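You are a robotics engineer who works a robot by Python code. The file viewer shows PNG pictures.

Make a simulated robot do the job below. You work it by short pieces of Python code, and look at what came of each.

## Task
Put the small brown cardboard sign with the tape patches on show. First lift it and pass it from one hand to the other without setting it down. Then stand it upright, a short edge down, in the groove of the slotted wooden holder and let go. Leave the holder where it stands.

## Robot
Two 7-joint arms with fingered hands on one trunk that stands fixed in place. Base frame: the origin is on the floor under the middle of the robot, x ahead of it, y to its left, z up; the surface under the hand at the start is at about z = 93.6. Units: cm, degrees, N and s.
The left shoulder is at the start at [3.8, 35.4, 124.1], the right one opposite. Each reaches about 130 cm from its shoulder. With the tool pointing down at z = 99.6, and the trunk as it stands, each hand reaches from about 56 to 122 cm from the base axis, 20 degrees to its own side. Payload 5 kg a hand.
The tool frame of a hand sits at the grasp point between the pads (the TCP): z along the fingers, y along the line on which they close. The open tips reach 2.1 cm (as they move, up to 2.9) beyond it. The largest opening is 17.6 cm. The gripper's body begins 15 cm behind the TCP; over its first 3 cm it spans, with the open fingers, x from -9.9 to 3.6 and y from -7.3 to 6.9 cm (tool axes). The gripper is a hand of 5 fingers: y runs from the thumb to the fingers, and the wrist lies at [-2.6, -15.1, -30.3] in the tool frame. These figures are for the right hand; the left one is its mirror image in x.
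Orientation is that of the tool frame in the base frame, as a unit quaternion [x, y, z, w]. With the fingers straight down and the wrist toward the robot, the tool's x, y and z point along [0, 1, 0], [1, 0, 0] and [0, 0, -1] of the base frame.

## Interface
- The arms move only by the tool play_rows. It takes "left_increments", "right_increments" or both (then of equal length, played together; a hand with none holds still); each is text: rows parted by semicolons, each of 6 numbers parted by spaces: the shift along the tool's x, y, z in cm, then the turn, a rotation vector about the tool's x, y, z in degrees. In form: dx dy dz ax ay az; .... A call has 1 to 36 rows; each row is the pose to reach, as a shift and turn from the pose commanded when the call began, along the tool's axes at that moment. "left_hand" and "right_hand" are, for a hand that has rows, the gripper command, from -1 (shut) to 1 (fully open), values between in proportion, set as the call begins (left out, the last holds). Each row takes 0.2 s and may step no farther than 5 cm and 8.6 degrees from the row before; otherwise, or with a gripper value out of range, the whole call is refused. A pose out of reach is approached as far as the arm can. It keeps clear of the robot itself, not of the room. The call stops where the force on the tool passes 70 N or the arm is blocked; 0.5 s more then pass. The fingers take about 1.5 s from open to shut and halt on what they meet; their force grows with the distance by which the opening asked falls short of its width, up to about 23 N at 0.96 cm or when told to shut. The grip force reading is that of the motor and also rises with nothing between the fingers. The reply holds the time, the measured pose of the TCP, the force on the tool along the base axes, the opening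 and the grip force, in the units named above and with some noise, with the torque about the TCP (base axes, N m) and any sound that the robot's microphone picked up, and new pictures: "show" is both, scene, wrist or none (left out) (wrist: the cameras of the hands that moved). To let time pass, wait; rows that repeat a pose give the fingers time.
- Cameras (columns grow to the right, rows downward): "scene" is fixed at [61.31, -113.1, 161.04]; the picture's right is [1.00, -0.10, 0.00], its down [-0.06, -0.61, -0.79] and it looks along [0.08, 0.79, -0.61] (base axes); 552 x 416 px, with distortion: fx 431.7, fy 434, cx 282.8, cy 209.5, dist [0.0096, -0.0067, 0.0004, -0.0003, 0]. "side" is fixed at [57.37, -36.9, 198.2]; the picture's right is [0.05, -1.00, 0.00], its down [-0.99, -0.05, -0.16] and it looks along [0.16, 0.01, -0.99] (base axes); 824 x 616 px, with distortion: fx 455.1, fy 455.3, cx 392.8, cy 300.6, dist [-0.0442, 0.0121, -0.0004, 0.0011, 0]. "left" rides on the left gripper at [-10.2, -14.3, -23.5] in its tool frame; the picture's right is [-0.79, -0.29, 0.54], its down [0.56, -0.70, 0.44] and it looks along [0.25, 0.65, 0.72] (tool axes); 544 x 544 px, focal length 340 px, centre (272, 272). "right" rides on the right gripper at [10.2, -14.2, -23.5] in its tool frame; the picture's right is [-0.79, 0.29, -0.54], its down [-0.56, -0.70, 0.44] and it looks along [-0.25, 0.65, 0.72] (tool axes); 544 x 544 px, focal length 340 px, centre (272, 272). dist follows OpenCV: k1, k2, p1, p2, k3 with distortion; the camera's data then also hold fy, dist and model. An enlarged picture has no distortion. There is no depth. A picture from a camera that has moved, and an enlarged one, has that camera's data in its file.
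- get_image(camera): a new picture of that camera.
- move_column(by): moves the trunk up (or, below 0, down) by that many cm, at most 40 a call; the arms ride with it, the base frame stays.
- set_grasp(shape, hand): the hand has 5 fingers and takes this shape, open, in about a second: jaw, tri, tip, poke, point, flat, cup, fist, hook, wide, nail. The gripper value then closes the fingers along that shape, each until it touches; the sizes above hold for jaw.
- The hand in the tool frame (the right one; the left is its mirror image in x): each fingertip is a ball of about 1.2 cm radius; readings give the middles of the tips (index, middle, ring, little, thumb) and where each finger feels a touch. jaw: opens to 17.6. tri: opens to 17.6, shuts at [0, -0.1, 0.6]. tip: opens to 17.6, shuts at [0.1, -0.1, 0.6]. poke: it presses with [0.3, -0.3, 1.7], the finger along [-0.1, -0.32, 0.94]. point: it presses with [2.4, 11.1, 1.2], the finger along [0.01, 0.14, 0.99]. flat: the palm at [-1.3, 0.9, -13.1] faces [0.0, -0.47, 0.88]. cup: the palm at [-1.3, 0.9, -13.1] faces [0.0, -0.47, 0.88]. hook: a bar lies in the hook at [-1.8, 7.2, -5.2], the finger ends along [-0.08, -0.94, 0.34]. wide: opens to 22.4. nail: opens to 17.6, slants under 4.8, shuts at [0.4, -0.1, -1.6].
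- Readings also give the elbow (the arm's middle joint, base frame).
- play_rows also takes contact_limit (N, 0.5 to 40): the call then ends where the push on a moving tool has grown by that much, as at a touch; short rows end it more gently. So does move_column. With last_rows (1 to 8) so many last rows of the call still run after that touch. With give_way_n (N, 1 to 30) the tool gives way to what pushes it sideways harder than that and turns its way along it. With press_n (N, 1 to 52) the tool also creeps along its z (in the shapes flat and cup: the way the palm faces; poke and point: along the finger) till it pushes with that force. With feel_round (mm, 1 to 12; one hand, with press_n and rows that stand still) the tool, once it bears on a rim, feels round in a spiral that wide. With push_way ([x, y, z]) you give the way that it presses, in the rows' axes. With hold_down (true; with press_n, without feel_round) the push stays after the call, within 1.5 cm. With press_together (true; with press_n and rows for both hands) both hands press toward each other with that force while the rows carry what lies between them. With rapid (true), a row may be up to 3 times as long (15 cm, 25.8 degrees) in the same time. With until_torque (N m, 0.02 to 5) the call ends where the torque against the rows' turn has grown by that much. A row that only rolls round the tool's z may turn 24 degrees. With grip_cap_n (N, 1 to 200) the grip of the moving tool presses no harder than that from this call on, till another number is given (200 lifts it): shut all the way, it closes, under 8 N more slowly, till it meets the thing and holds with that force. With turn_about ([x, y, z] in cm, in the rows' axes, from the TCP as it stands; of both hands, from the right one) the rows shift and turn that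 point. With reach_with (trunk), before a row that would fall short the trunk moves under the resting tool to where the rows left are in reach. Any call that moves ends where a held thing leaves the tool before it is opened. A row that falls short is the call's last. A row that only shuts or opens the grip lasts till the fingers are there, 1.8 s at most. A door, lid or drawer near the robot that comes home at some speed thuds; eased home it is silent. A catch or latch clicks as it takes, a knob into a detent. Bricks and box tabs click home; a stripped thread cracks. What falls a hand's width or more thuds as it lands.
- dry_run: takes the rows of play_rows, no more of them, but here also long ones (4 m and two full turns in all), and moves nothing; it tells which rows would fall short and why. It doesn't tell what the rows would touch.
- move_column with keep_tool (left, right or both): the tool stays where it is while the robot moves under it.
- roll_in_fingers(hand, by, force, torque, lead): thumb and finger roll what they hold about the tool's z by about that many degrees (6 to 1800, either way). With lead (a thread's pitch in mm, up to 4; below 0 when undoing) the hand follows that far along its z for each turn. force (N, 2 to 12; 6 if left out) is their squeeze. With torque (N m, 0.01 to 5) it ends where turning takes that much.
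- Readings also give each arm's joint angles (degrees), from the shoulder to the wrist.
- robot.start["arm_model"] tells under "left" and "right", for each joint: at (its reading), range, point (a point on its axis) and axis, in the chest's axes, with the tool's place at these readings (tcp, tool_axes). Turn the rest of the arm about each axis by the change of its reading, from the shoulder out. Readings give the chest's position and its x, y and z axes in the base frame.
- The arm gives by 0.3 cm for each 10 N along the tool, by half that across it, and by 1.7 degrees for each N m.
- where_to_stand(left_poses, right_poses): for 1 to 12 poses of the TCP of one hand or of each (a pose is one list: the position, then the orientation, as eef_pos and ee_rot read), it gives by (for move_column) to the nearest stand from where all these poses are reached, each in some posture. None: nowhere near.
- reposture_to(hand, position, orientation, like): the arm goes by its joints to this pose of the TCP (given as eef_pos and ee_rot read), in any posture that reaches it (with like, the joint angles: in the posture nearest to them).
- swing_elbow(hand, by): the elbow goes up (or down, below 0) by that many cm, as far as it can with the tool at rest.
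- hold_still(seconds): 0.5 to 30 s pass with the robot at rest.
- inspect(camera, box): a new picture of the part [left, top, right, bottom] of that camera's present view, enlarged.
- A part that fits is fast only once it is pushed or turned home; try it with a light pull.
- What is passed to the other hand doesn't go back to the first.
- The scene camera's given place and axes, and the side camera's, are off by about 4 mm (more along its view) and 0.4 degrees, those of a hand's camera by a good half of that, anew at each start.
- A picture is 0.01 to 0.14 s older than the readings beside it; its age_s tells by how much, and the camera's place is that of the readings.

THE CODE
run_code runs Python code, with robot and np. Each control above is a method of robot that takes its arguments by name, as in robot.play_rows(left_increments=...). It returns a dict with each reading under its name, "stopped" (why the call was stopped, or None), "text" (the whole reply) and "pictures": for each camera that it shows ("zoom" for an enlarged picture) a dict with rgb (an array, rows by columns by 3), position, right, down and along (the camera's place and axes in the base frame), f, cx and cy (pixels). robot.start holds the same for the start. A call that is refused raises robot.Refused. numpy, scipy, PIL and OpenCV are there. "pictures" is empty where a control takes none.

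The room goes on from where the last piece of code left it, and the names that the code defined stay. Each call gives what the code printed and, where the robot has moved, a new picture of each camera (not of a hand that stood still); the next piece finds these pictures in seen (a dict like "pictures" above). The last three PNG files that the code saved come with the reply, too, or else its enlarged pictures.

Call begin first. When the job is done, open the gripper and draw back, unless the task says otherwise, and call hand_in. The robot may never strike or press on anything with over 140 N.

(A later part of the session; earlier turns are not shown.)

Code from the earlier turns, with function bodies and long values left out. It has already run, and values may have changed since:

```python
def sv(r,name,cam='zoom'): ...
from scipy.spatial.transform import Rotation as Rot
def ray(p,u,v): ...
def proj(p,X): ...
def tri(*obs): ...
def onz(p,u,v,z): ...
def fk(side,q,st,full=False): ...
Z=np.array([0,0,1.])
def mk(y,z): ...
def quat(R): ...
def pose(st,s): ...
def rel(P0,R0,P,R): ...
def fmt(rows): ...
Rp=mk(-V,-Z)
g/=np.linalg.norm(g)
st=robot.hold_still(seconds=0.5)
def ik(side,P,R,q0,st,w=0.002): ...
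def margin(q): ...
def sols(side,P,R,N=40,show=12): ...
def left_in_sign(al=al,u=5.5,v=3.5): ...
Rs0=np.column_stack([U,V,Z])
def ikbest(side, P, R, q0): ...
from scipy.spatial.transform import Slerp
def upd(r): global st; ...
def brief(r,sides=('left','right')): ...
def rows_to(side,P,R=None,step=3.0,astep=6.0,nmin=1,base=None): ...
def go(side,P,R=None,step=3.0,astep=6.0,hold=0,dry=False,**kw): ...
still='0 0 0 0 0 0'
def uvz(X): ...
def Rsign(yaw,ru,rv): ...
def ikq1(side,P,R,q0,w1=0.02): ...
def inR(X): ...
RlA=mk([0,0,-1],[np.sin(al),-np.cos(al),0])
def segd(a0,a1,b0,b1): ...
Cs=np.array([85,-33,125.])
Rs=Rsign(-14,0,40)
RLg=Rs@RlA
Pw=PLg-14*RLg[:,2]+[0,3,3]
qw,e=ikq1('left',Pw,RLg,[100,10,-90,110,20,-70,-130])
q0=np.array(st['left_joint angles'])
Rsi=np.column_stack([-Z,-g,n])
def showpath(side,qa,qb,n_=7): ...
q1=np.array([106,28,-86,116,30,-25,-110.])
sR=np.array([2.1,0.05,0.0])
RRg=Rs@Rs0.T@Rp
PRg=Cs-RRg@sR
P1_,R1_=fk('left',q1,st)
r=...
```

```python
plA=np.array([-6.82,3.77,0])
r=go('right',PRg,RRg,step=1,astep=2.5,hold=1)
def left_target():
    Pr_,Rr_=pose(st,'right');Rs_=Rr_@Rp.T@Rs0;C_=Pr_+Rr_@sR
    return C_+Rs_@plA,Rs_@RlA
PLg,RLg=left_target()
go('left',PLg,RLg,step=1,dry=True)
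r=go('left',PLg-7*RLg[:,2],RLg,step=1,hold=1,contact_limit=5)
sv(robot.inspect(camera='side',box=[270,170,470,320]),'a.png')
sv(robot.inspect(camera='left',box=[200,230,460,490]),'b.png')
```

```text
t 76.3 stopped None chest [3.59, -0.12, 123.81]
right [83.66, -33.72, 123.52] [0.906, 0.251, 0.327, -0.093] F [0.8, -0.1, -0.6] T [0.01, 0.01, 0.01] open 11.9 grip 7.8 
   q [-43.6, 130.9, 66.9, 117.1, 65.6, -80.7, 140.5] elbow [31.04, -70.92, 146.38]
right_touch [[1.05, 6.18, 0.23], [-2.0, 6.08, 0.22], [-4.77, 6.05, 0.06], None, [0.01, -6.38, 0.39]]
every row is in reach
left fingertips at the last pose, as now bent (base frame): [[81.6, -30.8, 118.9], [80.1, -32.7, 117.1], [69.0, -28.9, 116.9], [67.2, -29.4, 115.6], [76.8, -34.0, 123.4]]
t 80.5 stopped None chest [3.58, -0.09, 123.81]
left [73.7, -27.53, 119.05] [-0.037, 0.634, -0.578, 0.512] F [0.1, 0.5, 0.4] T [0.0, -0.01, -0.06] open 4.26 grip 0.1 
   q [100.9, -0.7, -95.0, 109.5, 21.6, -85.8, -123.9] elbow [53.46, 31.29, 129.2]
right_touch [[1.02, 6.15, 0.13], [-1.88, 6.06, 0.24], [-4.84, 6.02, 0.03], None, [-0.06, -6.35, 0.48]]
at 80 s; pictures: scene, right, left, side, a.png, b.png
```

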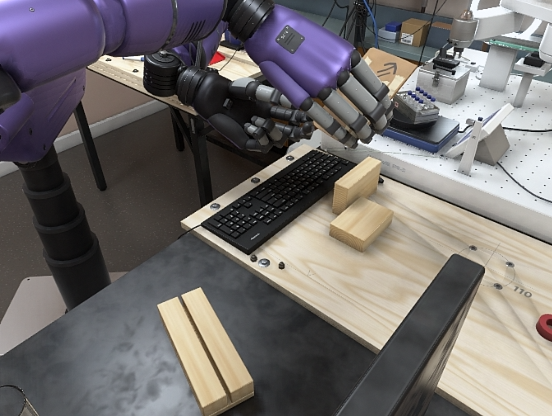

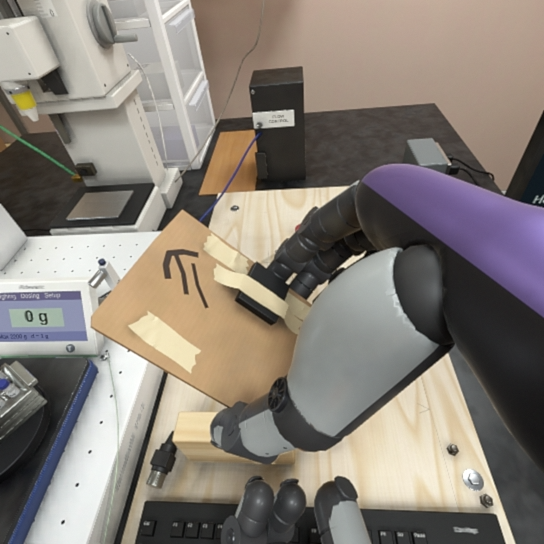

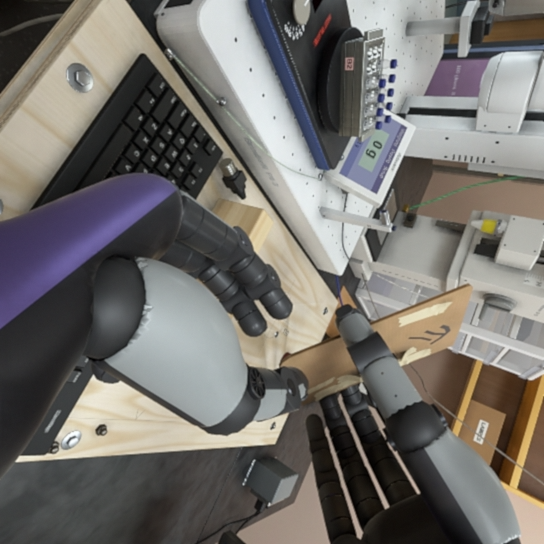

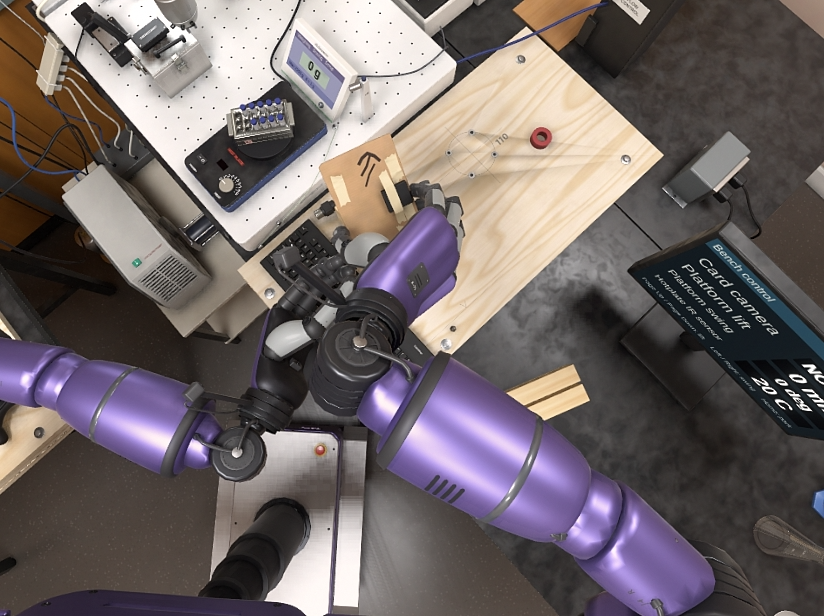

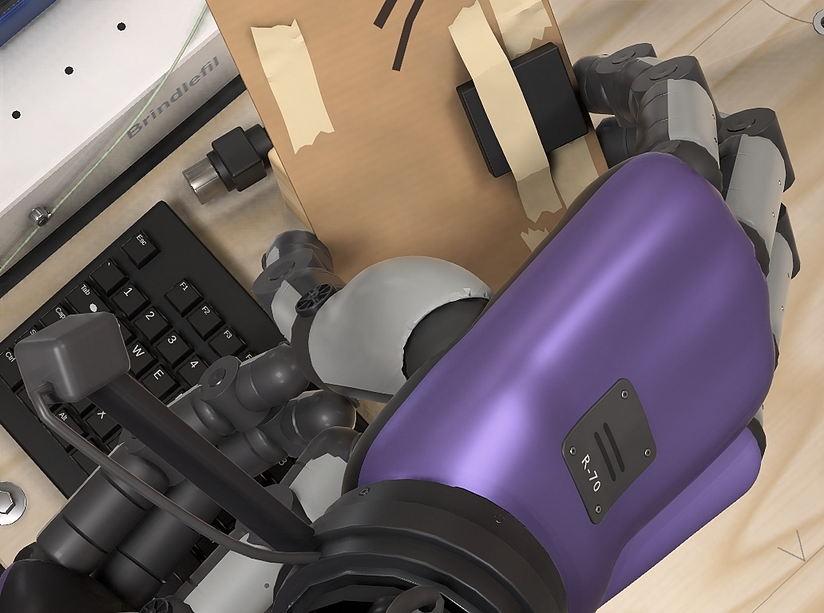

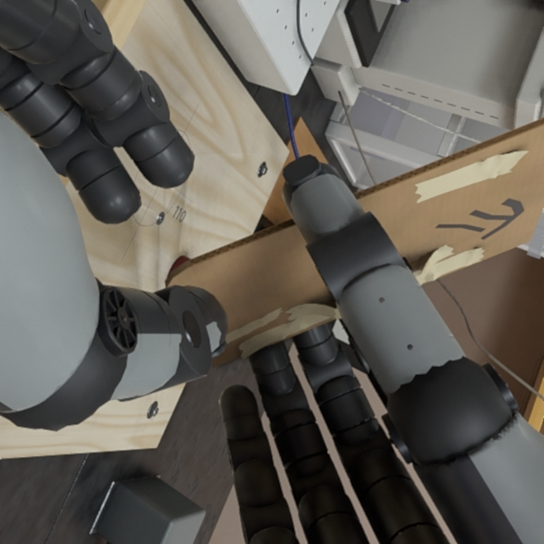

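```python
PLg,RLg=left_target()
r=go('left',PLg,RLg,step=0.5,hold=2,contact_limit=3);brief(r,('right',))
print(r['text'][-600:])
sv(robot.inspect(camera='right',box=[160,330,370,540]),'a.png')
rb=robot.inspect(camera='left',box=[200,230,460,490]);sv(rb,'b.png')
sv(robot.inspect(camera='scene',box=[250,50,400,170]),'c.png')
```

```text
t 84.0 stopped None chest [3.73, -0.07, 123.56]
left [78.51, -32.41, 120.73] [-0.035, 0.633, -0.577, 0.515] F [0.2, 0.03, 0.18] T [0.0, 0.0, -0.03] open 4.26 grip 0.1 
   q [98.9, -4.7, -91.5, 98.6, 21.1, -80.9, -130.2] elbow [53.1, 27.87, 127.37]
right_touch [[1.14, 6.17, 0.24], [-1.82, 6.13, 0.2], [-4.86, 6.06, -0.02], None, [0.06, -6.27, 0.43]]
t 84.0 stopped None chest [3.73, -0.07, 123.56]
right [83.7, -33.65, 123.62] [0.906, 0.253, 0.328, -0.091] F [0.04, 0.04, -0.32] T [-0.03, -0.01, 0.03] open 11.73 grip 7.8 
   q [-43.3, 130.9, 67.0, 117.2, 65.6, -80.8, 140.4] elbow [30.76, -70.7, 146.0]
right_touch [[1.14, 6.17, 0.24], [-1.82, 6.13, 0.2], [-4.86, 6.06, -0.02], None, [0.06, -6.27, 0.43]]
pening: 11.73
right_grip_force: 7.8
right_shape: jaw
right_fingertips: [[1.04, 6.99, 0.69], [-1.81, 7.1, 0.68], [-4.87, 7.06, 0.05], [-7.48, 6.95, -2.21], [0.04, -7.55, 0.56]]
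right_touch: [[1.14, 6.17, 0.24], [-1.82, 6.13, 0.2], [-4.86, 6.06, -0.02], -, [0.06, -6.27, 0.43]]
right_joint angles: [-43.3, 130.9, 67.0, 117.2, 65.6, -80.8, 140.4]
right_elbow: [30.76, -70.7, 146.0]
left joints allow a turn about the tool's z of: [80.0, -180.0]
trunk travel left (down, up): [-39.6, 40.5]
chest position: [3.73, -0.07, 123.56]
chest axes: [[0.9961, 0.0, -0.0885], [0.0, 1.0, 0.0], [0.0885, 0.0, 0.9961]]
at 84 s; pictures: scene, left, side, a.png, b.png, c.png
```

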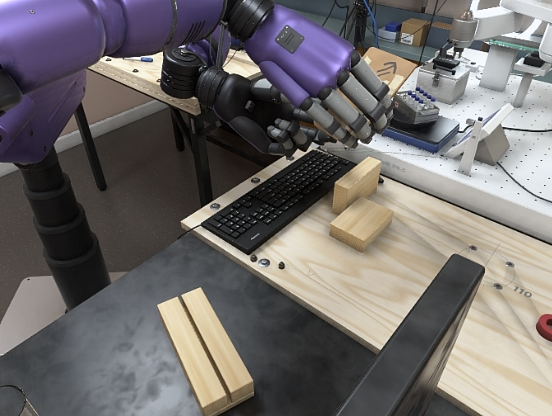

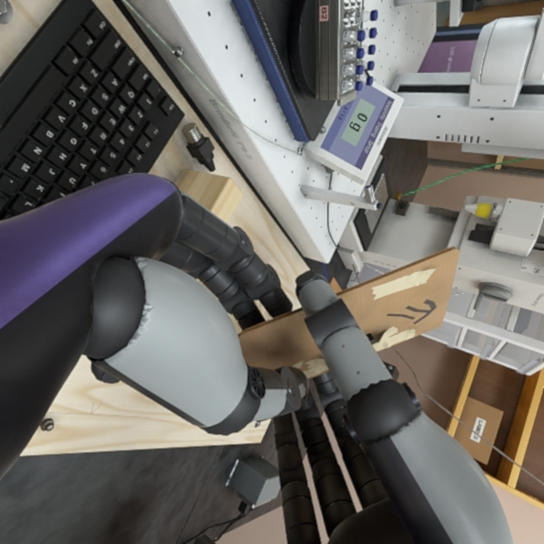

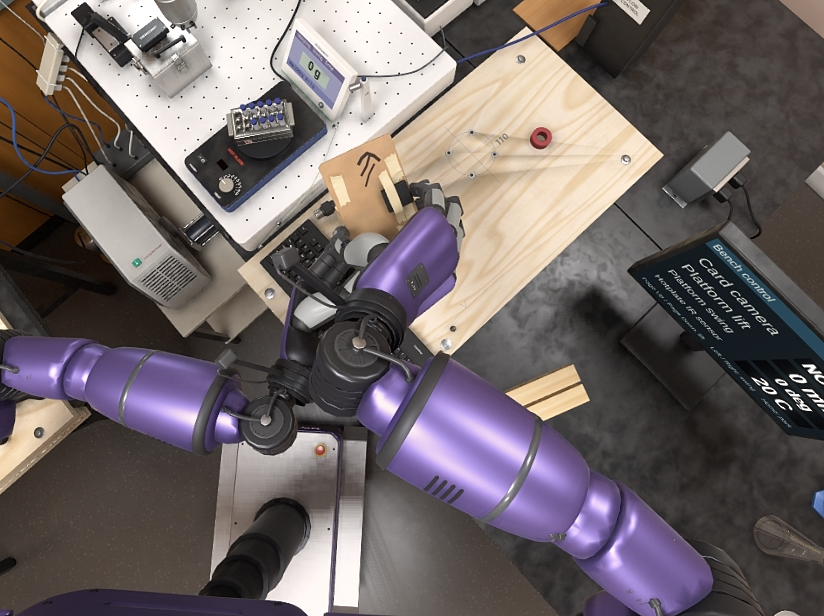

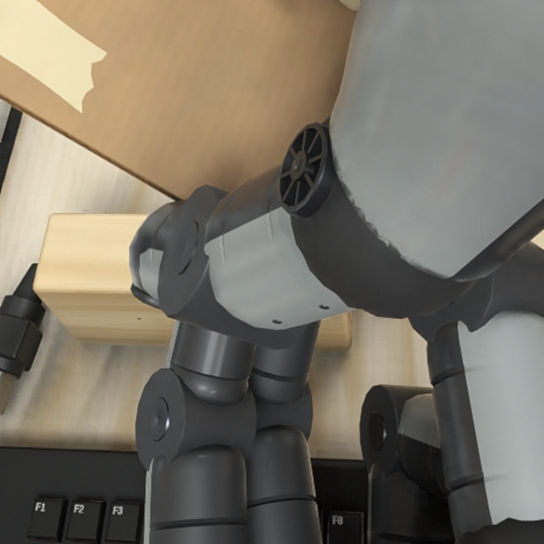

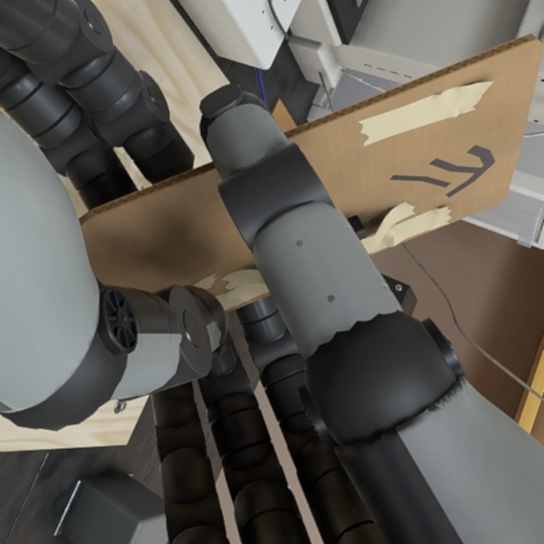

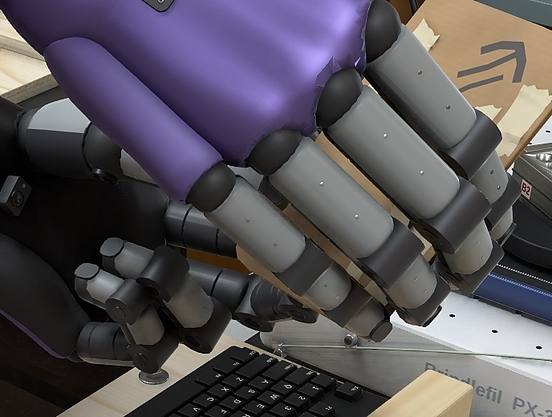

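```python
r=upd(robot.play_rows(left_increments=';'.join([still]*4),left_hand=-0.86,grip_cap_n=14));brief(r);print(r['left_fingertips'])
if not r.get('left_touch') or all(t_ is None for t_ in r['left_touch']):
    r=upd(robot.play_rows(left_increments=';'.join([still]*6),left_hand=-1,grip_cap_n=14));brief(r);print(r['left_fingertips'])
rb=robot.inspect(camera='left',box=[200,230,460,490]);sv(rb,'b.png')
```

```text
t 86.4 stopped stopped in row 4 (left hand): the held thing left the tool; the commanded pose is now the measured one chest [3.73, -0.07, 123.56]
left [78.65, -32.35, 120.81] [-0.035, 0.633, -0.577, 0.515] F [0.5, 0.25, 0.01] T [0.01, 0.0, -0.02] open 1.2 grip 0.0 
   q [98.9, -4.6, -91.5, 98.6, 21.1, -80.8, -130.3] elbow [53.09, 27.64, 127.23]
right [83.69, -33.65, 123.62] [0.906, 0.253, 0.328, -0.091] F [-0.32, -0.22, 0.16] T [-0.03, -0.01, -0.02] open 11.61 grip 8.4 
   q [-43.3, 130.9, 67.0, 117.2, 65.6, -80.8, 140.4] elbow [30.67, -71.2, 146.16]
right_touch [[1.14, 6.18, 0.18], [-2.01, 6.08, 0.13], [-4.9, 5.95, -0.06], None, [0.03, -6.38, 0.49]]
[[-1.53, 1.96, 0.73], [1.43, 1.88, 0.67], [4.31, -1.23, -9.71], [6.35, -1.44, -10.78], [-0.01, -2.0, 0.48]]
t 88.7 stopped None chest [3.73, -0.08, 123.56]
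left [78.68, -32.35, 120.77] [-0.036, 0.633, -0.578, 0.514] F [0.48, 0.48, -0.08] T [0.0, 0.03, 0.04] open 0.1 grip 13.9 
   q [98.9, -4.6, -91.5, 98.6, 21.2, -80.8, -130.3] elbow [52.85, 27.65, 127.06]
right [83.51, -33.78, 123.63] [0.906, 0.252, 0.327, -0.091] F [-0.65, -0.16, 0.97] T [-0.01, 0.08, -0.01] open 11.85 grip 8.1 
   q [-43.2, 130.8, 67.1, 117.2, 65.8, -80.9, 140.2] elbow [30.67, -71.2, 146.16]
left_touch [[-1.53, 0.26, 0.75], [1.5, 0.24, 0.6], None, None, [-0.01, -0.19, 0.47]]
right_touch [[1.13, 6.08, 0.23], [-1.91, 6.17, 0.13], [-4.8, 6.01, -0.03], None, [0.0, -6.4, 0.44]]
[[-1.5, 1.23, 0.66], [1.49, 1.22, 0.58], [4.43, -0.8, -11.5], [6.5, -0.9, -12.3], [0.01, -1.37, 0.61]]
at 89 s; pictures: scene, left, side, b.png
```

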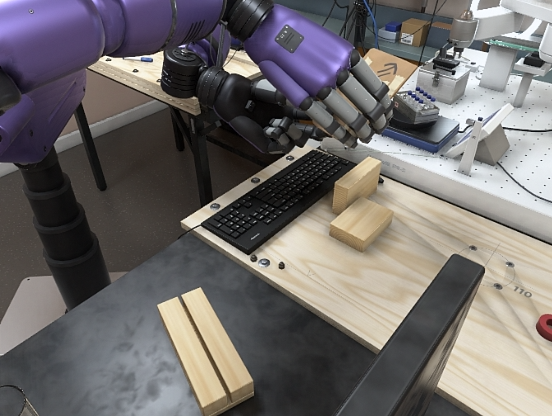

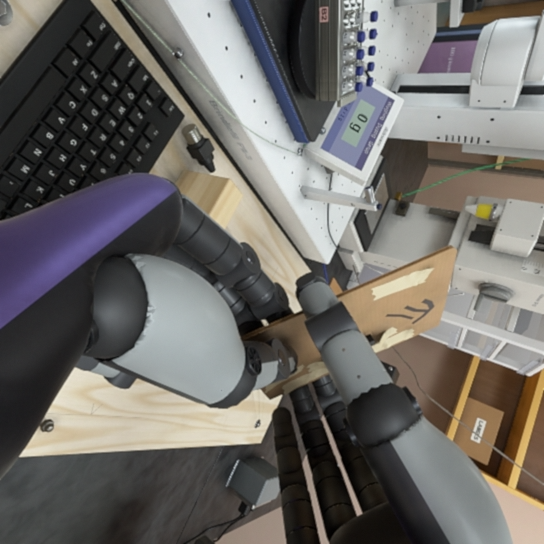

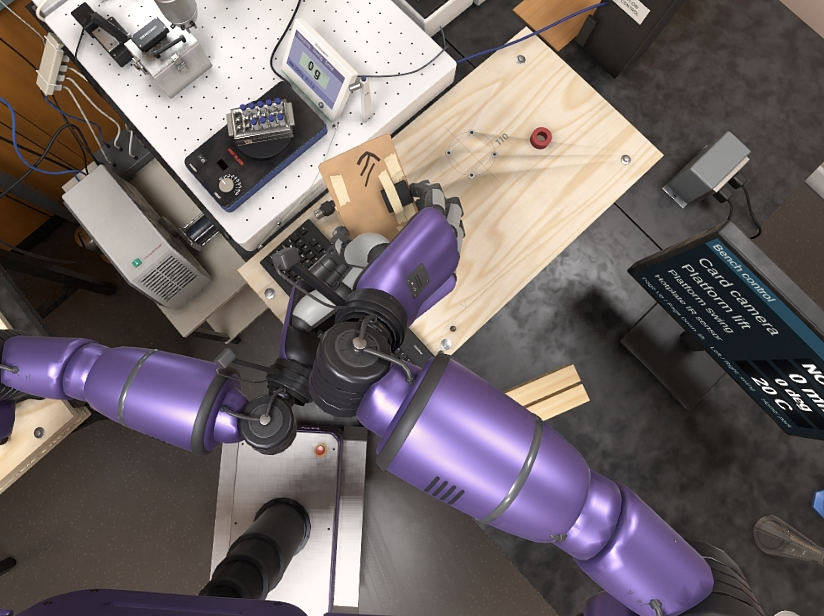

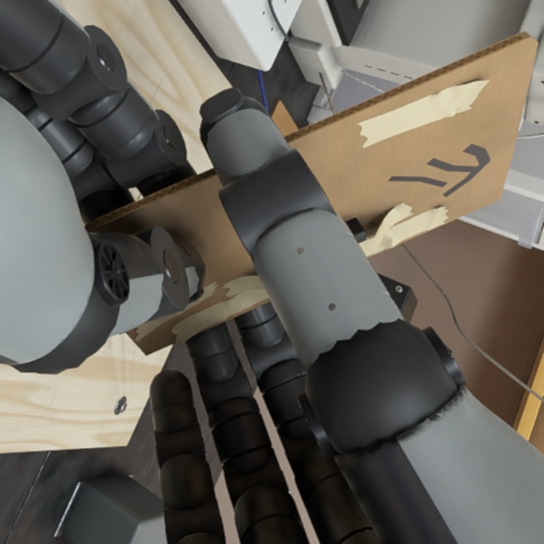

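```python
r=upd(robot.play_rows(left_increments=';'.join([still]*3),left_hand=-1,grip_cap_n=18));brief(r,('left',))
r=upd(robot.play_rows(right_increments=';'.join([still]*5),right_hand=0.72));brief(r)
P,R=pose(st,'right')
if sum(t_ is not None for t_ in r['left_touch'])>=3:
    r=go('right',P-8*R[:,2],R,step=0.6,contact_limit=4);brief(r,('left',))
rb=robot.inspect(camera='left',box=[200,230,460,490]);sv(rb,'b.png')
```

```text
t 89.4 stopped None chest [3.73, -0.08, 123.56]
left [78.68, -32.36, 120.77] [-0.036, 0.633, -0.578, 0.514] F [1.03, -0.29, 0.0] T [-0.02, 0.01, 0.03] open 0.08 grip 17.9 
   q [98.9, -4.6, -91.5, 98.6, 21.2, -80.8, -130.3] elbow [52.85, 27.65, 127.06]
left_touch [[-1.54, 0.33, 0.68], [1.6, 0.19, 0.55], None, None, [-0.03, -0.19, 0.53]]
right_touch [[1.09, 6.06, 0.19], [-1.88, 6.05, 0.17], [-4.74, 5.95, -0.06], None, [0.0, -6.4, 0.39]]
t 91.4 stopped None chest [3.73, -0.09, 123.56]
left [78.66, -32.35, 120.79] [-0.035, 0.633, -0.578, 0.514] F [0.33, -0.1, -0.14] T [0.0, 0.01, 0.03] open 0.08 grip 17.8 
   q [98.9, -4.6, -91.5, 98.6, 21.1, -80.8, -130.3] elbow [53.16, 27.77, 127.23]
right [83.55, -33.78, 123.6] [0.906, 0.253, 0.328, -0.091] F [-0.13, -0.01, 0.18] T [-0.03, -0.04, -0.02] open 15.12 grip 0.0 
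   q [-43.2, 130.8, 67.0, 117.2, 65.6, -80.9, 140.4] elbow [30.67, -71.2, 146.16]
left_touch [[-1.49, 0.16, 0.69], [1.6, 0.24, 0.6], None, None, [-0.08, -0.24, 0.53]]
t 95.1 stopped None chest [3.75, -0.06, 123.59]
right [79.23, -36.46, 129.64] [0.906, 0.253, 0.328, -0.091] F [-0.8, -0.2, 0.4] T [0.02, -0.09, 0.01] open 15.12 grip 0.1 
   q [-37.2, 126.7, 69.2, 119.1, 71.3, -84.4, 135.3] elbow [26.04, -73.56, 146.82]
left_touch [[-1.45, 0.2, 0.73], [1.49, 0.12, 0.64], None, None, [0.01, -0.13, 0.51]]
t 95.1 stopped None chest [3.75, -0.06, 123.59]
left [78.69, -32.32, 120.77] [-0.035, 0.633, -0.578, 0.514] F [-0.4, 1.1, 0.4] T [-0.01, -0.01, -0.03] open 0.0 grip 18.1 
   q [98.9, -4.6, -91.5, 98.6, 21.1, -80.8, -130.3] elbow [53.16, 27.77, 127.23]
left_touch [[-1.45, 0.2, 0.73], [1.49, 0.12, 0.64], None, None, [0.01, -0.13, 0.51]]
at 95 s; pictures: scene, right, side, b.png
```

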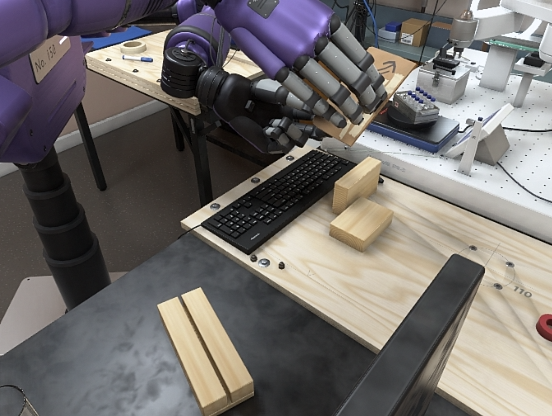

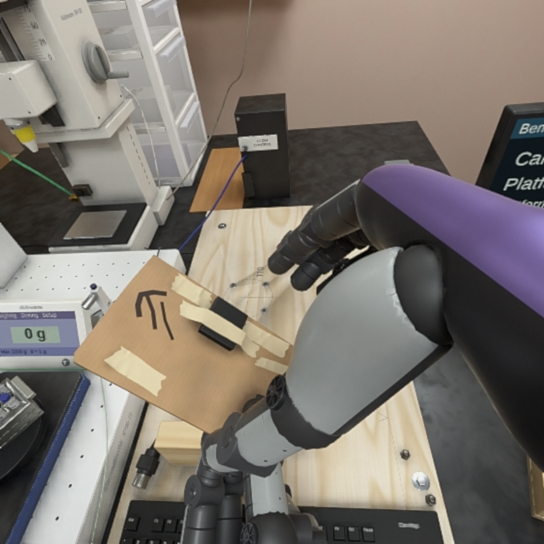

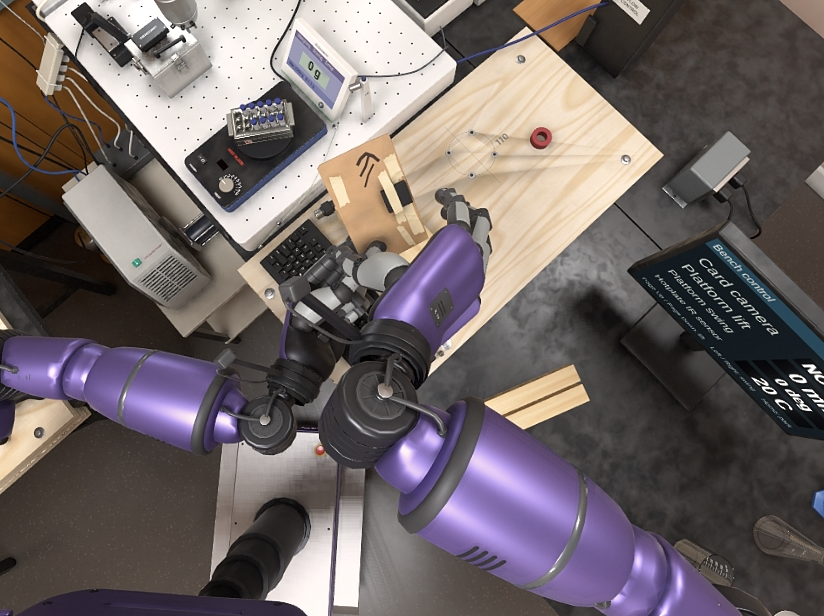

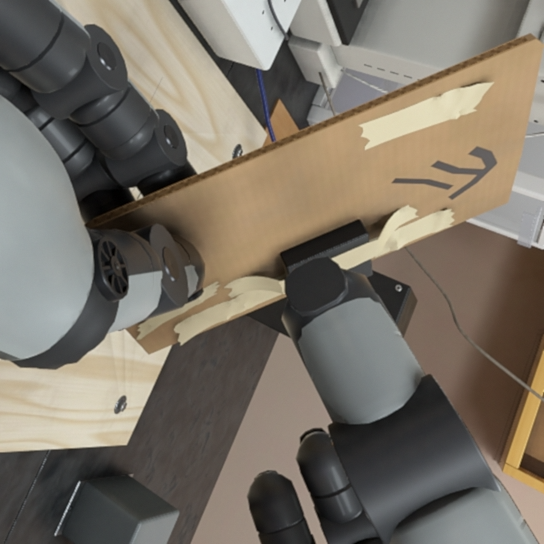

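```python
P,R=pose(st,'right')
r=go('right',P+np.array([3,-8,6.]),R,step=1.5)
rl=robot.inspect(camera='left',box=[220,220,480,480]);sv(rl,'a.png')
rs=robot.inspect(camera='side',box=[290,120,470,300]);sv(rs,'b.png')
rr=robot.inspect(camera='right',box=[0,280,264,544]);sv(rr,'c.png')
PL0,RL0=pose(st,'left')
go('right',np.array([80,-68,152.]),R,step=2,dry=True)
```

```text
t 97.0 stopped None chest [3.72, -0.08, 123.52]
right [82.23, -44.4, 135.79] [0.906, 0.253, 0.327, -0.092] F [0.0, -0.6, -0.8] T [-0.03, -0.06, -0.04] open 15.12 grip 0.1 
   q [-34.4, 122.9, 69.2, 109.7, 74.2, -82.2, 121.6] elbow [23.65, -75.57, 145.91]
left_touch [[-1.47, 0.2, 0.66], [1.51, 0.16, 0.57], None, None, [-0.06, -0.24, 0.48]]
every row is in reach
right fingertips at the last pose, as now bent (base frame): [[85.6, -74.8, 152.2], [83.6, -76.0, 150.3], [81.4, -77.4, 149.0], [78.1, -79.4, 149.3], [75.5, -60.0, 151.6]]
at 97 s; pictures: scene, right, side, a.png, b.png, c.png
```

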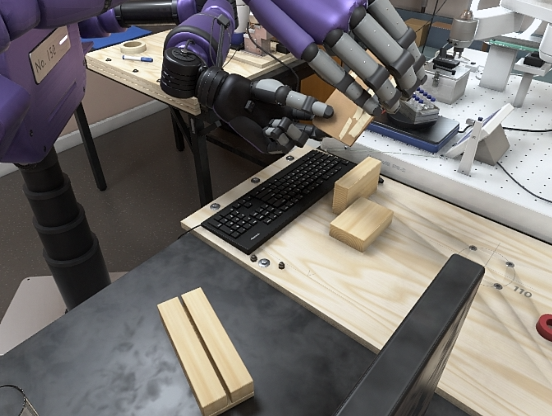

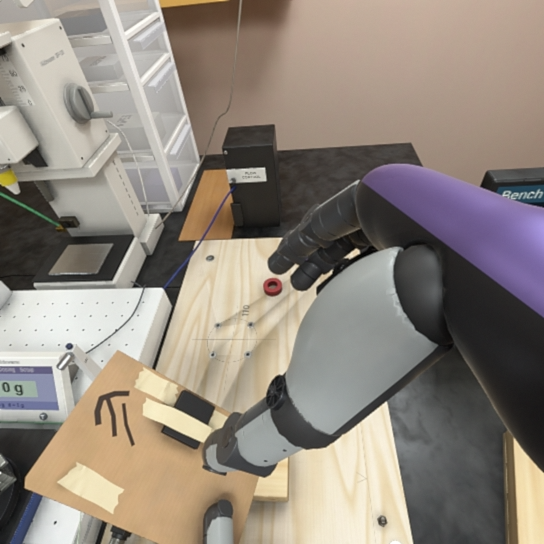

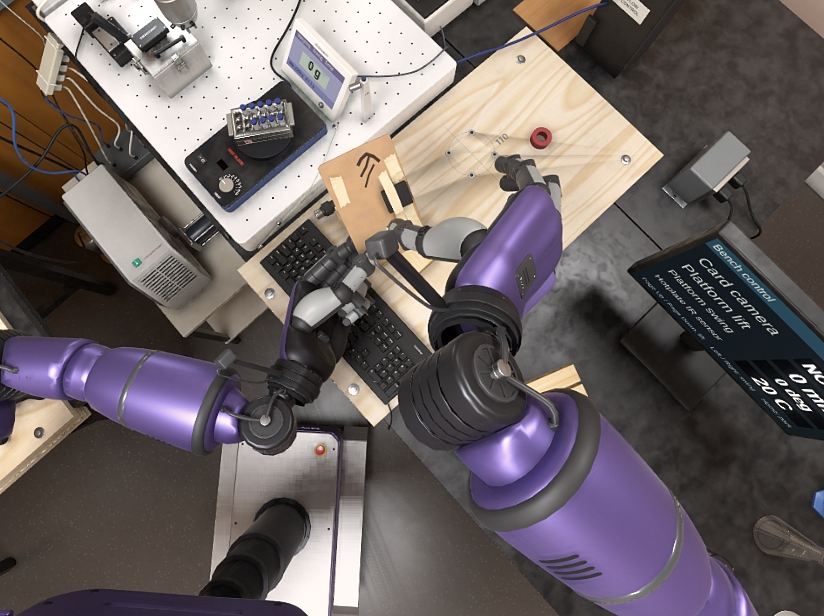

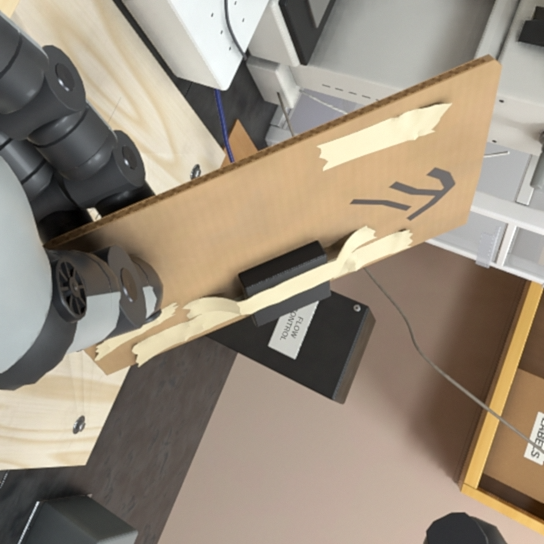

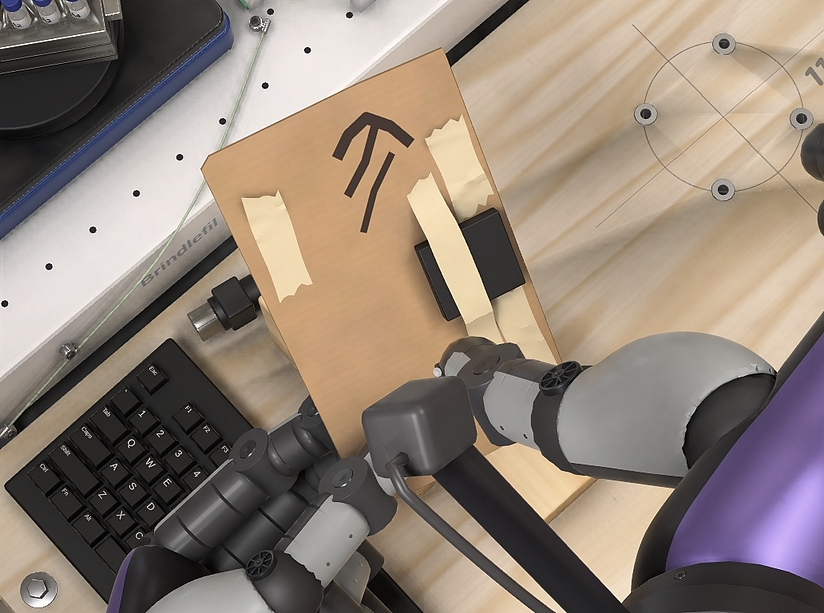

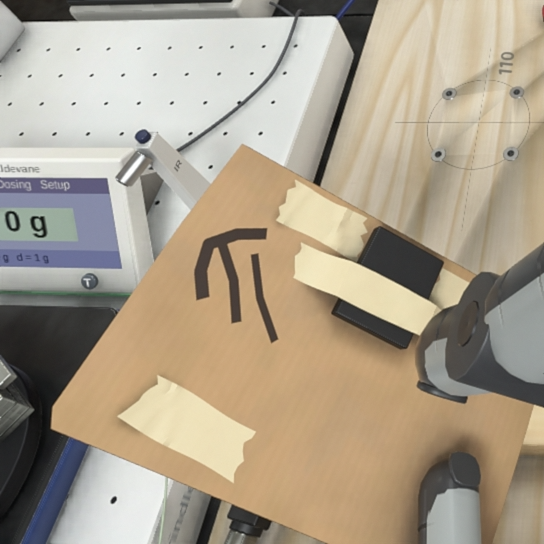

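```python
Ml,Ms,Mr=[r['pictures']['zoom'] for r in (rl,rs,rr)]
def inL(X): return RL0.T@(X-PL0)
def inS(X): return RlA@inL(X)+plA
for nm,o in dict(P1=[(Ml,466,224),(Ms,443,49),(Mr,243,144)],P4a=[(Ml,501,66),(Ms,209,156),(Mr,53,404)],P4b=[(Ml,492,60),(Ms,202,170),(Mr,51,429)],stroke=[(Ml,351,202),(Ms,364,232),(Mr,274,341)]).items():
    X,e=tri(*o);print(nm,e,'L',inL(X),'S',inS(X))
o,d=ray(Ml,107,375);o=inS(o);d=RlA@RL0.T@d;print('P2 on plane',o+d*(0.2-o[2])/d[2])
P,R=pose(st,'right')
r=go('right',np.array([80,-68,153.]),R,step=2,right_hand=0.0)
```

```text
P1 [0.32 0.13 0.28] L [-12.46   0.31  14.89] S [ 9.63 -6.54 -0.31]
P4a [0.34 0.15 0.26] L [-16.45   0.69   3.5 ] S [ 9.9   5.52 -0.69]
P4b [0.35 0.11 0.26] L [-16.21   0.7    2.75] S [ 9.44  6.16 -0.7 ]
stroke [0.32 0.1  0.26] L [-8.71  0.47  6.4 ] S [ 3.44  0.38 -0.47]
P2 on plane [-10.42  -5.58   0.2 ]
t 100.5 stopped None chest [3.71, -0.08, 123.33]
right [79.9, -67.88, 153.13] [0.906, 0.254, 0.327, -0.093] F [0.3, 0.6, 0.6] T [-0.08, -0.06, -0.11] open 8.71 grip 0.0 
   q [-25.6, 117.9, 71.9, 82.6, 82.0, -85.3, 86.9] elbow [18.11, -77.89, 145.62]
left_touch [[-1.44, 0.32, 0.66], [1.54, 0.32, 0.57], None, None, [-0.03, -0.08, 0.47]]
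at 100 s; pictures: scene, right, side
```

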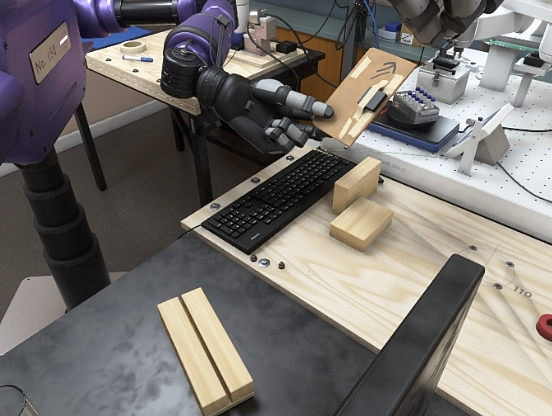

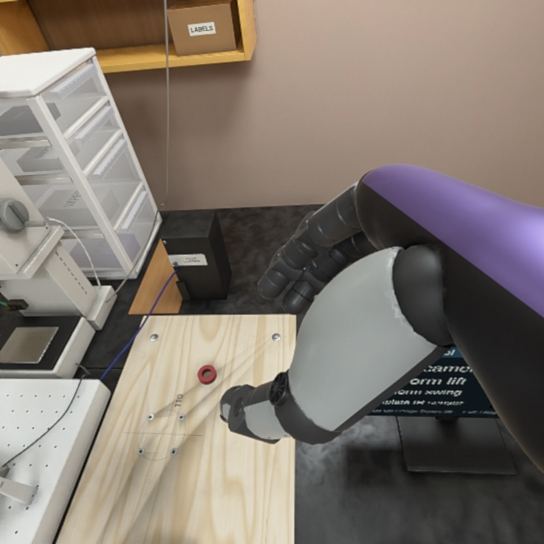

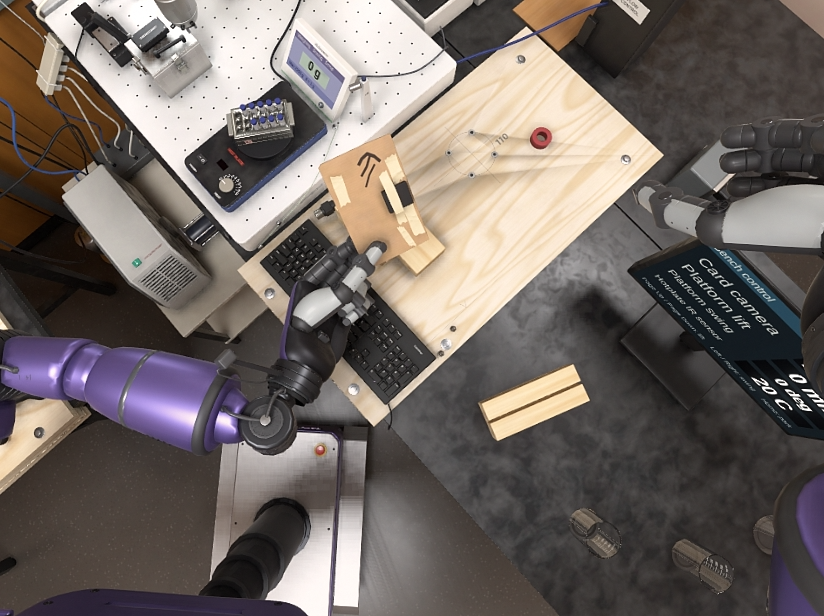

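```python
WL=np.array([2.6,-15.1,-30.3])
cornersL=np.array([RlA.T@(np.array([a,b,0])-plA) for a,b in((9.85,6.25),(9.85,-6.25),(-9.85,-6.25),(-9.85,6.25))]);print(cornersL)
Gc=np.array([52.3,-67.65,99.2])
Ci=Gc-2.5*g;Ci[2]=99.2+7+9.85
Pi=Ci+Rsi@plA;Ri=Rsi@RlA;print(Pi)
P0,R0=pose(st,'left')
N=36;sl=Slerp([0,1],Rot.from_matrix([R0,Ri]));w0=P0+R0@WL;w1=Pi+Ri@WL
rows=[];q=np.array(st['left_joint angles'])
for i in range(1,N+1):
    s=i/N;s=0.7*s+0.3*(3*s*s-2*s**3);R=sl(s).as_matrix();w=w0+(w1-w0)*s+np.array([0,0,4*np.sin(np.pi*s)]);P=w-R@WL
    rows.append(rel(P0,R0,P,R))
    q,e=ik('left',P,R,q,st)
    if i%4==0: print(i,np.round(P),np.round(q),round(e,1),'corners',[np.round(P+R@c).astype(int).tolist() for c in cornersL[:3]],'cam',np.round(P+R@[-10.2,-14.3,-23.5]))
print(robot.dry_run(left_increments=fmt(rows))['text'])
```

```text
[[-16.62   0.     2.79]
 [-12.76   0.    14.68]
 [  5.98   0.     8.59]
 [  2.12   0.    -3.29]]
[ 49.67 -61.96 122.87]
4 [ 78. -34. 119.] [  96.   -6.  -87.   95.   28.  -77. -129.] 0.0 corners [[89, -25, 127], [96, -35, 127], [81, -44, 117]] cam [ 61. -15. 133.]
8 [ 76. -37. 117.] [  93.   -8.  -82.   92.   35.  -76. -127.] 0.0 corners [[89, -27, 121], [95, -37, 121], [78, -47, 116]] cam [ 62. -16. 132.]
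12 [ 73. -40. 115.] [  89.  -10.  -76.   90.   43.  -75. -124.] 0.0 corners [[86, -30, 115], [92, -41, 115], [75, -50, 115]] cam [ 63. -17. 130.]
16 [ 69. -44. 114.] [  86.  -14.  -70.   86.   50.  -73. -120.] 0.0 corners [[82, -34, 110], [87, -45, 109], [71, -54, 115]] cam [ 63. -19. 128.]
20 [ 64. -48. 114.] [  82.  -18.  -65.   83.   56.  -71. -116.] 0.0 corners [[75, -40, 105], [81, -51, 105], [66, -59, 116]] cam [ 61. -22. 126.]
24 [ 59. -53. 115.] [  78.  -22.  -60.   80.   61.  -68. -112.] 0.0 corners [[68, -45, 103], [73, -57, 102], [62, -63, 117]] cam [ 59. -25. 123.]
28 [ 55. -57. 117.] [  79.  -23.  -61.   77.   71.  -59. -105.] 0.0 corners [[60, -51, 102], [66, -62, 102], [58, -66, 120]] cam [ 57. -28. 122.]
32 [ 52. -60. 120.] [  83.  -23.  -64.   74.   82.  -49. -101.] 0.0 corners [[54, -56, 104], [59, -67, 104], [56, -69, 123]] cam [ 54. -30. 121.]
36 [ 50. -62. 123.] [ 86. -23. -67.  72.  94. -39. -99.] 0.0 corners [[49, -60, 106], [54, -71, 106], [54, -71, 126]] cam [ 52. -33. 120.]
every row is in reach
left fingertips at the last pose, as now bent (base frame): [[48.6, -62.6, 121.2], [49.0, -63.4, 124.0], [46.3, -52.9, 130.6], [46.4, -52.7, 132.8], [50.9, -61.8, 122.7]]
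at 100 s; pictures: scene, side
```

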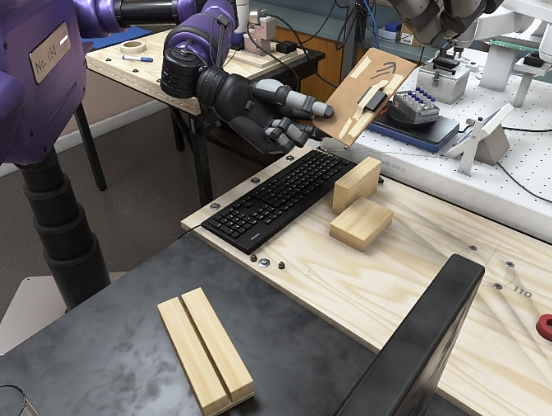

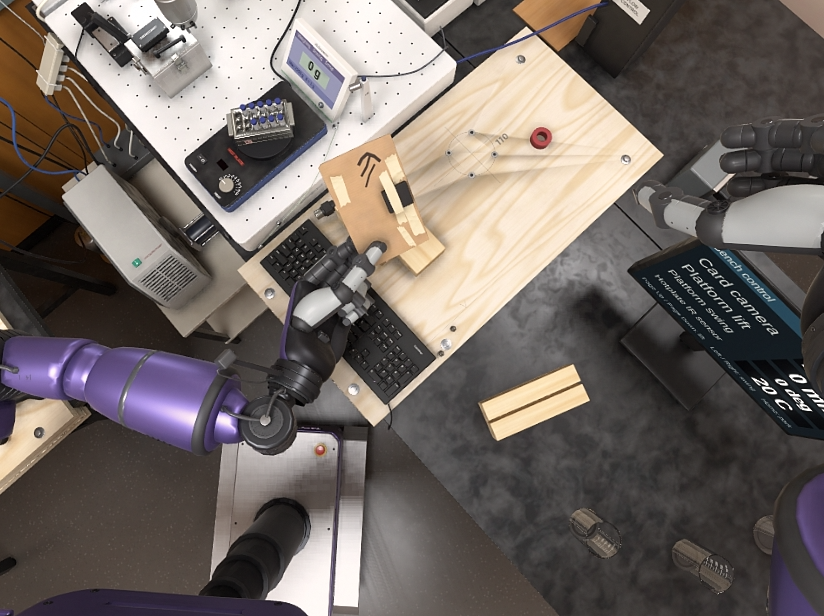

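```python
P0,R0=pose(st,'left')
r=go('left',P0+8*Z,R0,step=1.2)
P0,R0=pose(st,'left')
Pend=Pi+5*Z-5*g
N=36;sl=Slerp([0,1],Rot.from_matrix([R0,Ri]));w0=P0+R0@WL;w1=Pend+Ri@WL
rows=[];zmin=999
for i in range(1,N+1):
    s=i/N;s=0.7*s+0.3*(3*s*s-2*s**3);R=sl(s).as_matrix();w=w0+(w1-w0)*s+np.array([0,0,5*np.sin(np.pi*s)]);P=w-R@WL
    rows.append(rel(P0,R0,P,R));zmin=min(zmin,min((P+R@c)[2] for c in cornersL))
txt=robot.dry_run(left_increments=fmt(rows))['text'];print(zmin,txt)
if txt.startswith('every') and zmin>107:
    r=upd(robot.play_rows(left_increments=fmt(rows)));brief(r,('left',))
```

```text
t 102.2 stopped None chest [3.7, -0.1, 123.33]
left [78.54, -32.4, 128.77] [-0.036, 0.635, -0.577, 0.513] F [-0.3, 1.2, -1.5] T [-0.01, 0.07, 0.04] open 0.0 grip 17.6 
   q [104.0, -4.6, -86.5, 97.3, 27.8, -81.4, -134.4] elbow [52.67, 27.78, 132.07]
left_touch [[-1.54, 0.26, 0.66], [1.43, 0.15, 0.57], None, None, [0.02, -0.13, 0.54]]
108.25150123527732 every row is in reach
left fingertips at the last pose, as now bent (base frame): [[46.5, -58.1, 126.1], [47.0, -58.9, 129.0], [44.2, -48.3, 135.4], [44.3, -48.1, 137.7], [48.9, -57.3, 127.6]]
t 109.9 stopped None chest [3.72, 0.0, 123.0]
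left [47.57, -57.44, 127.78] [0.68, -0.435, 0.498, 0.317] F [0.1, -0.4, -0.8] T [0.0, -0.04, 0.08] open 0.0 grip 18.6 
   q [109.7, -13.3, -84.1, 82.8, 122.1, -19.3, -98.1] elbow [49.81, 20.45, 136.0]
left_touch [[-1.48, 0.29, 0.74], [1.49, 0.27, 0.49], None, None, [0.03, -0.09, 0.55]]
at 110 s; pictures: scene, left, side
```

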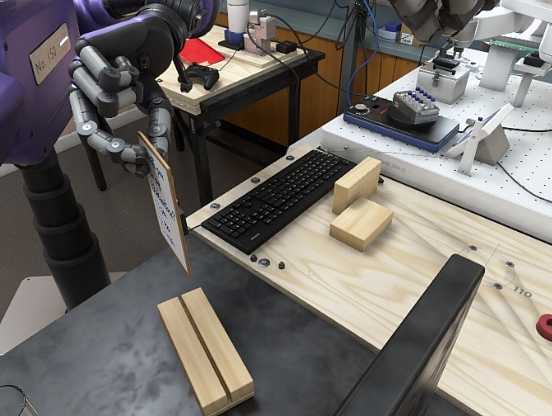

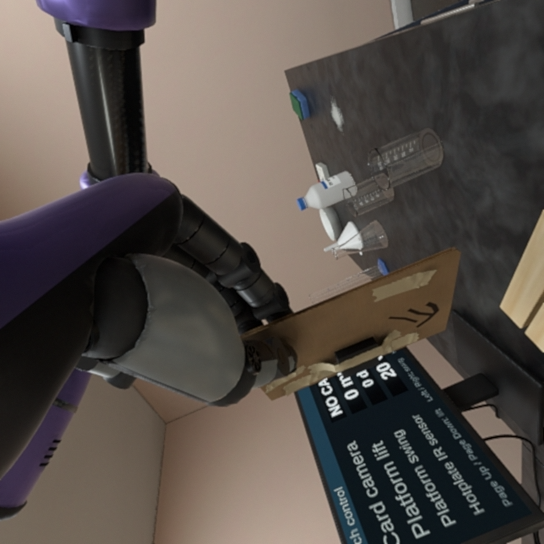

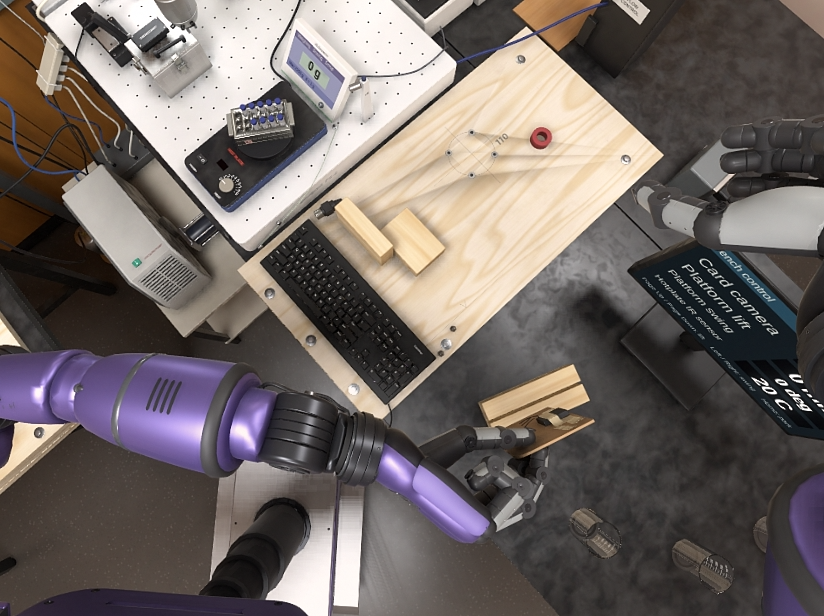

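```python
def Pins(zb,sh=-2.0):
    C_=Gc+sh*g;C_[2]=zb+9.85;return C_+Rsi@plA
P0,R0=pose(st,'left')
print(robot.dry_run(left_increments=fmt([rel(P0,R0,Pins(z),Ri) for z in (106,102,99,97,94.5)]))['text'])
r=go('left',Pins(106),Ri,step=1)
r=go('left',Pins(101.7),Ri,step=0.7,hold=2)
za=robot.inspect(camera='scene',box=[145,190,285,380]);sv(za,'a.png')
zb=robot.inspect(camera='side',box=[465,350,615,462]);sv(zb,'b.png')
zc=robot.inspect(camera='left',box=[370,200,544,374]);sv(zc,'c.png')
```

```text
every row is in reach
left fingertips at the last pose, as now bent (base frame): [[48.9, -63.0, 109.5], [49.3, -63.8, 112.3], [46.5, -53.3, 118.9], [46.7, -53.1, 121.1], [51.2, -62.2, 111.0]]
t 112.0 stopped None chest [3.62, 0.06, 124.03]
left [49.72, -62.36, 122.73] [0.682, -0.435, 0.495, 0.316] F [-0.9, -0.9, 0.4] T [0.07, 0.0, 0.1] open 0.0 grip 17.7 
   q [103.4, -19.3, -85.4, 73.4, 126.4, -20.9, -109.1] elbow [49.08, 15.72, 131.76]
left_touch [[-1.47, 0.36, 0.7], [1.48, 0.3, 0.58], None, None, [0.0, -0.03, 0.5]]
t 114.1 stopped None chest [3.55, 0.01, 124.17]
left [50.06, -62.4, 118.35] [0.68, -0.439, 0.494, 0.318] F [0.09, 0.22, -0.24] T [0.01, 0.01, 0.06] open 0.0 grip 17.9 
   q [99.0, -19.3, -86.5, 73.9, 123.8, -20.4, -110.7] elbow [49.6, 15.43, 128.14]
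left_touch [[-1.49, 0.24, 0.7], [1.56, 0.19, 0.55], None, None, [-0.01, -0.11, 0.54]]
at 114 s; pictures: scene, left, side, a.png, b.png, c.png
```

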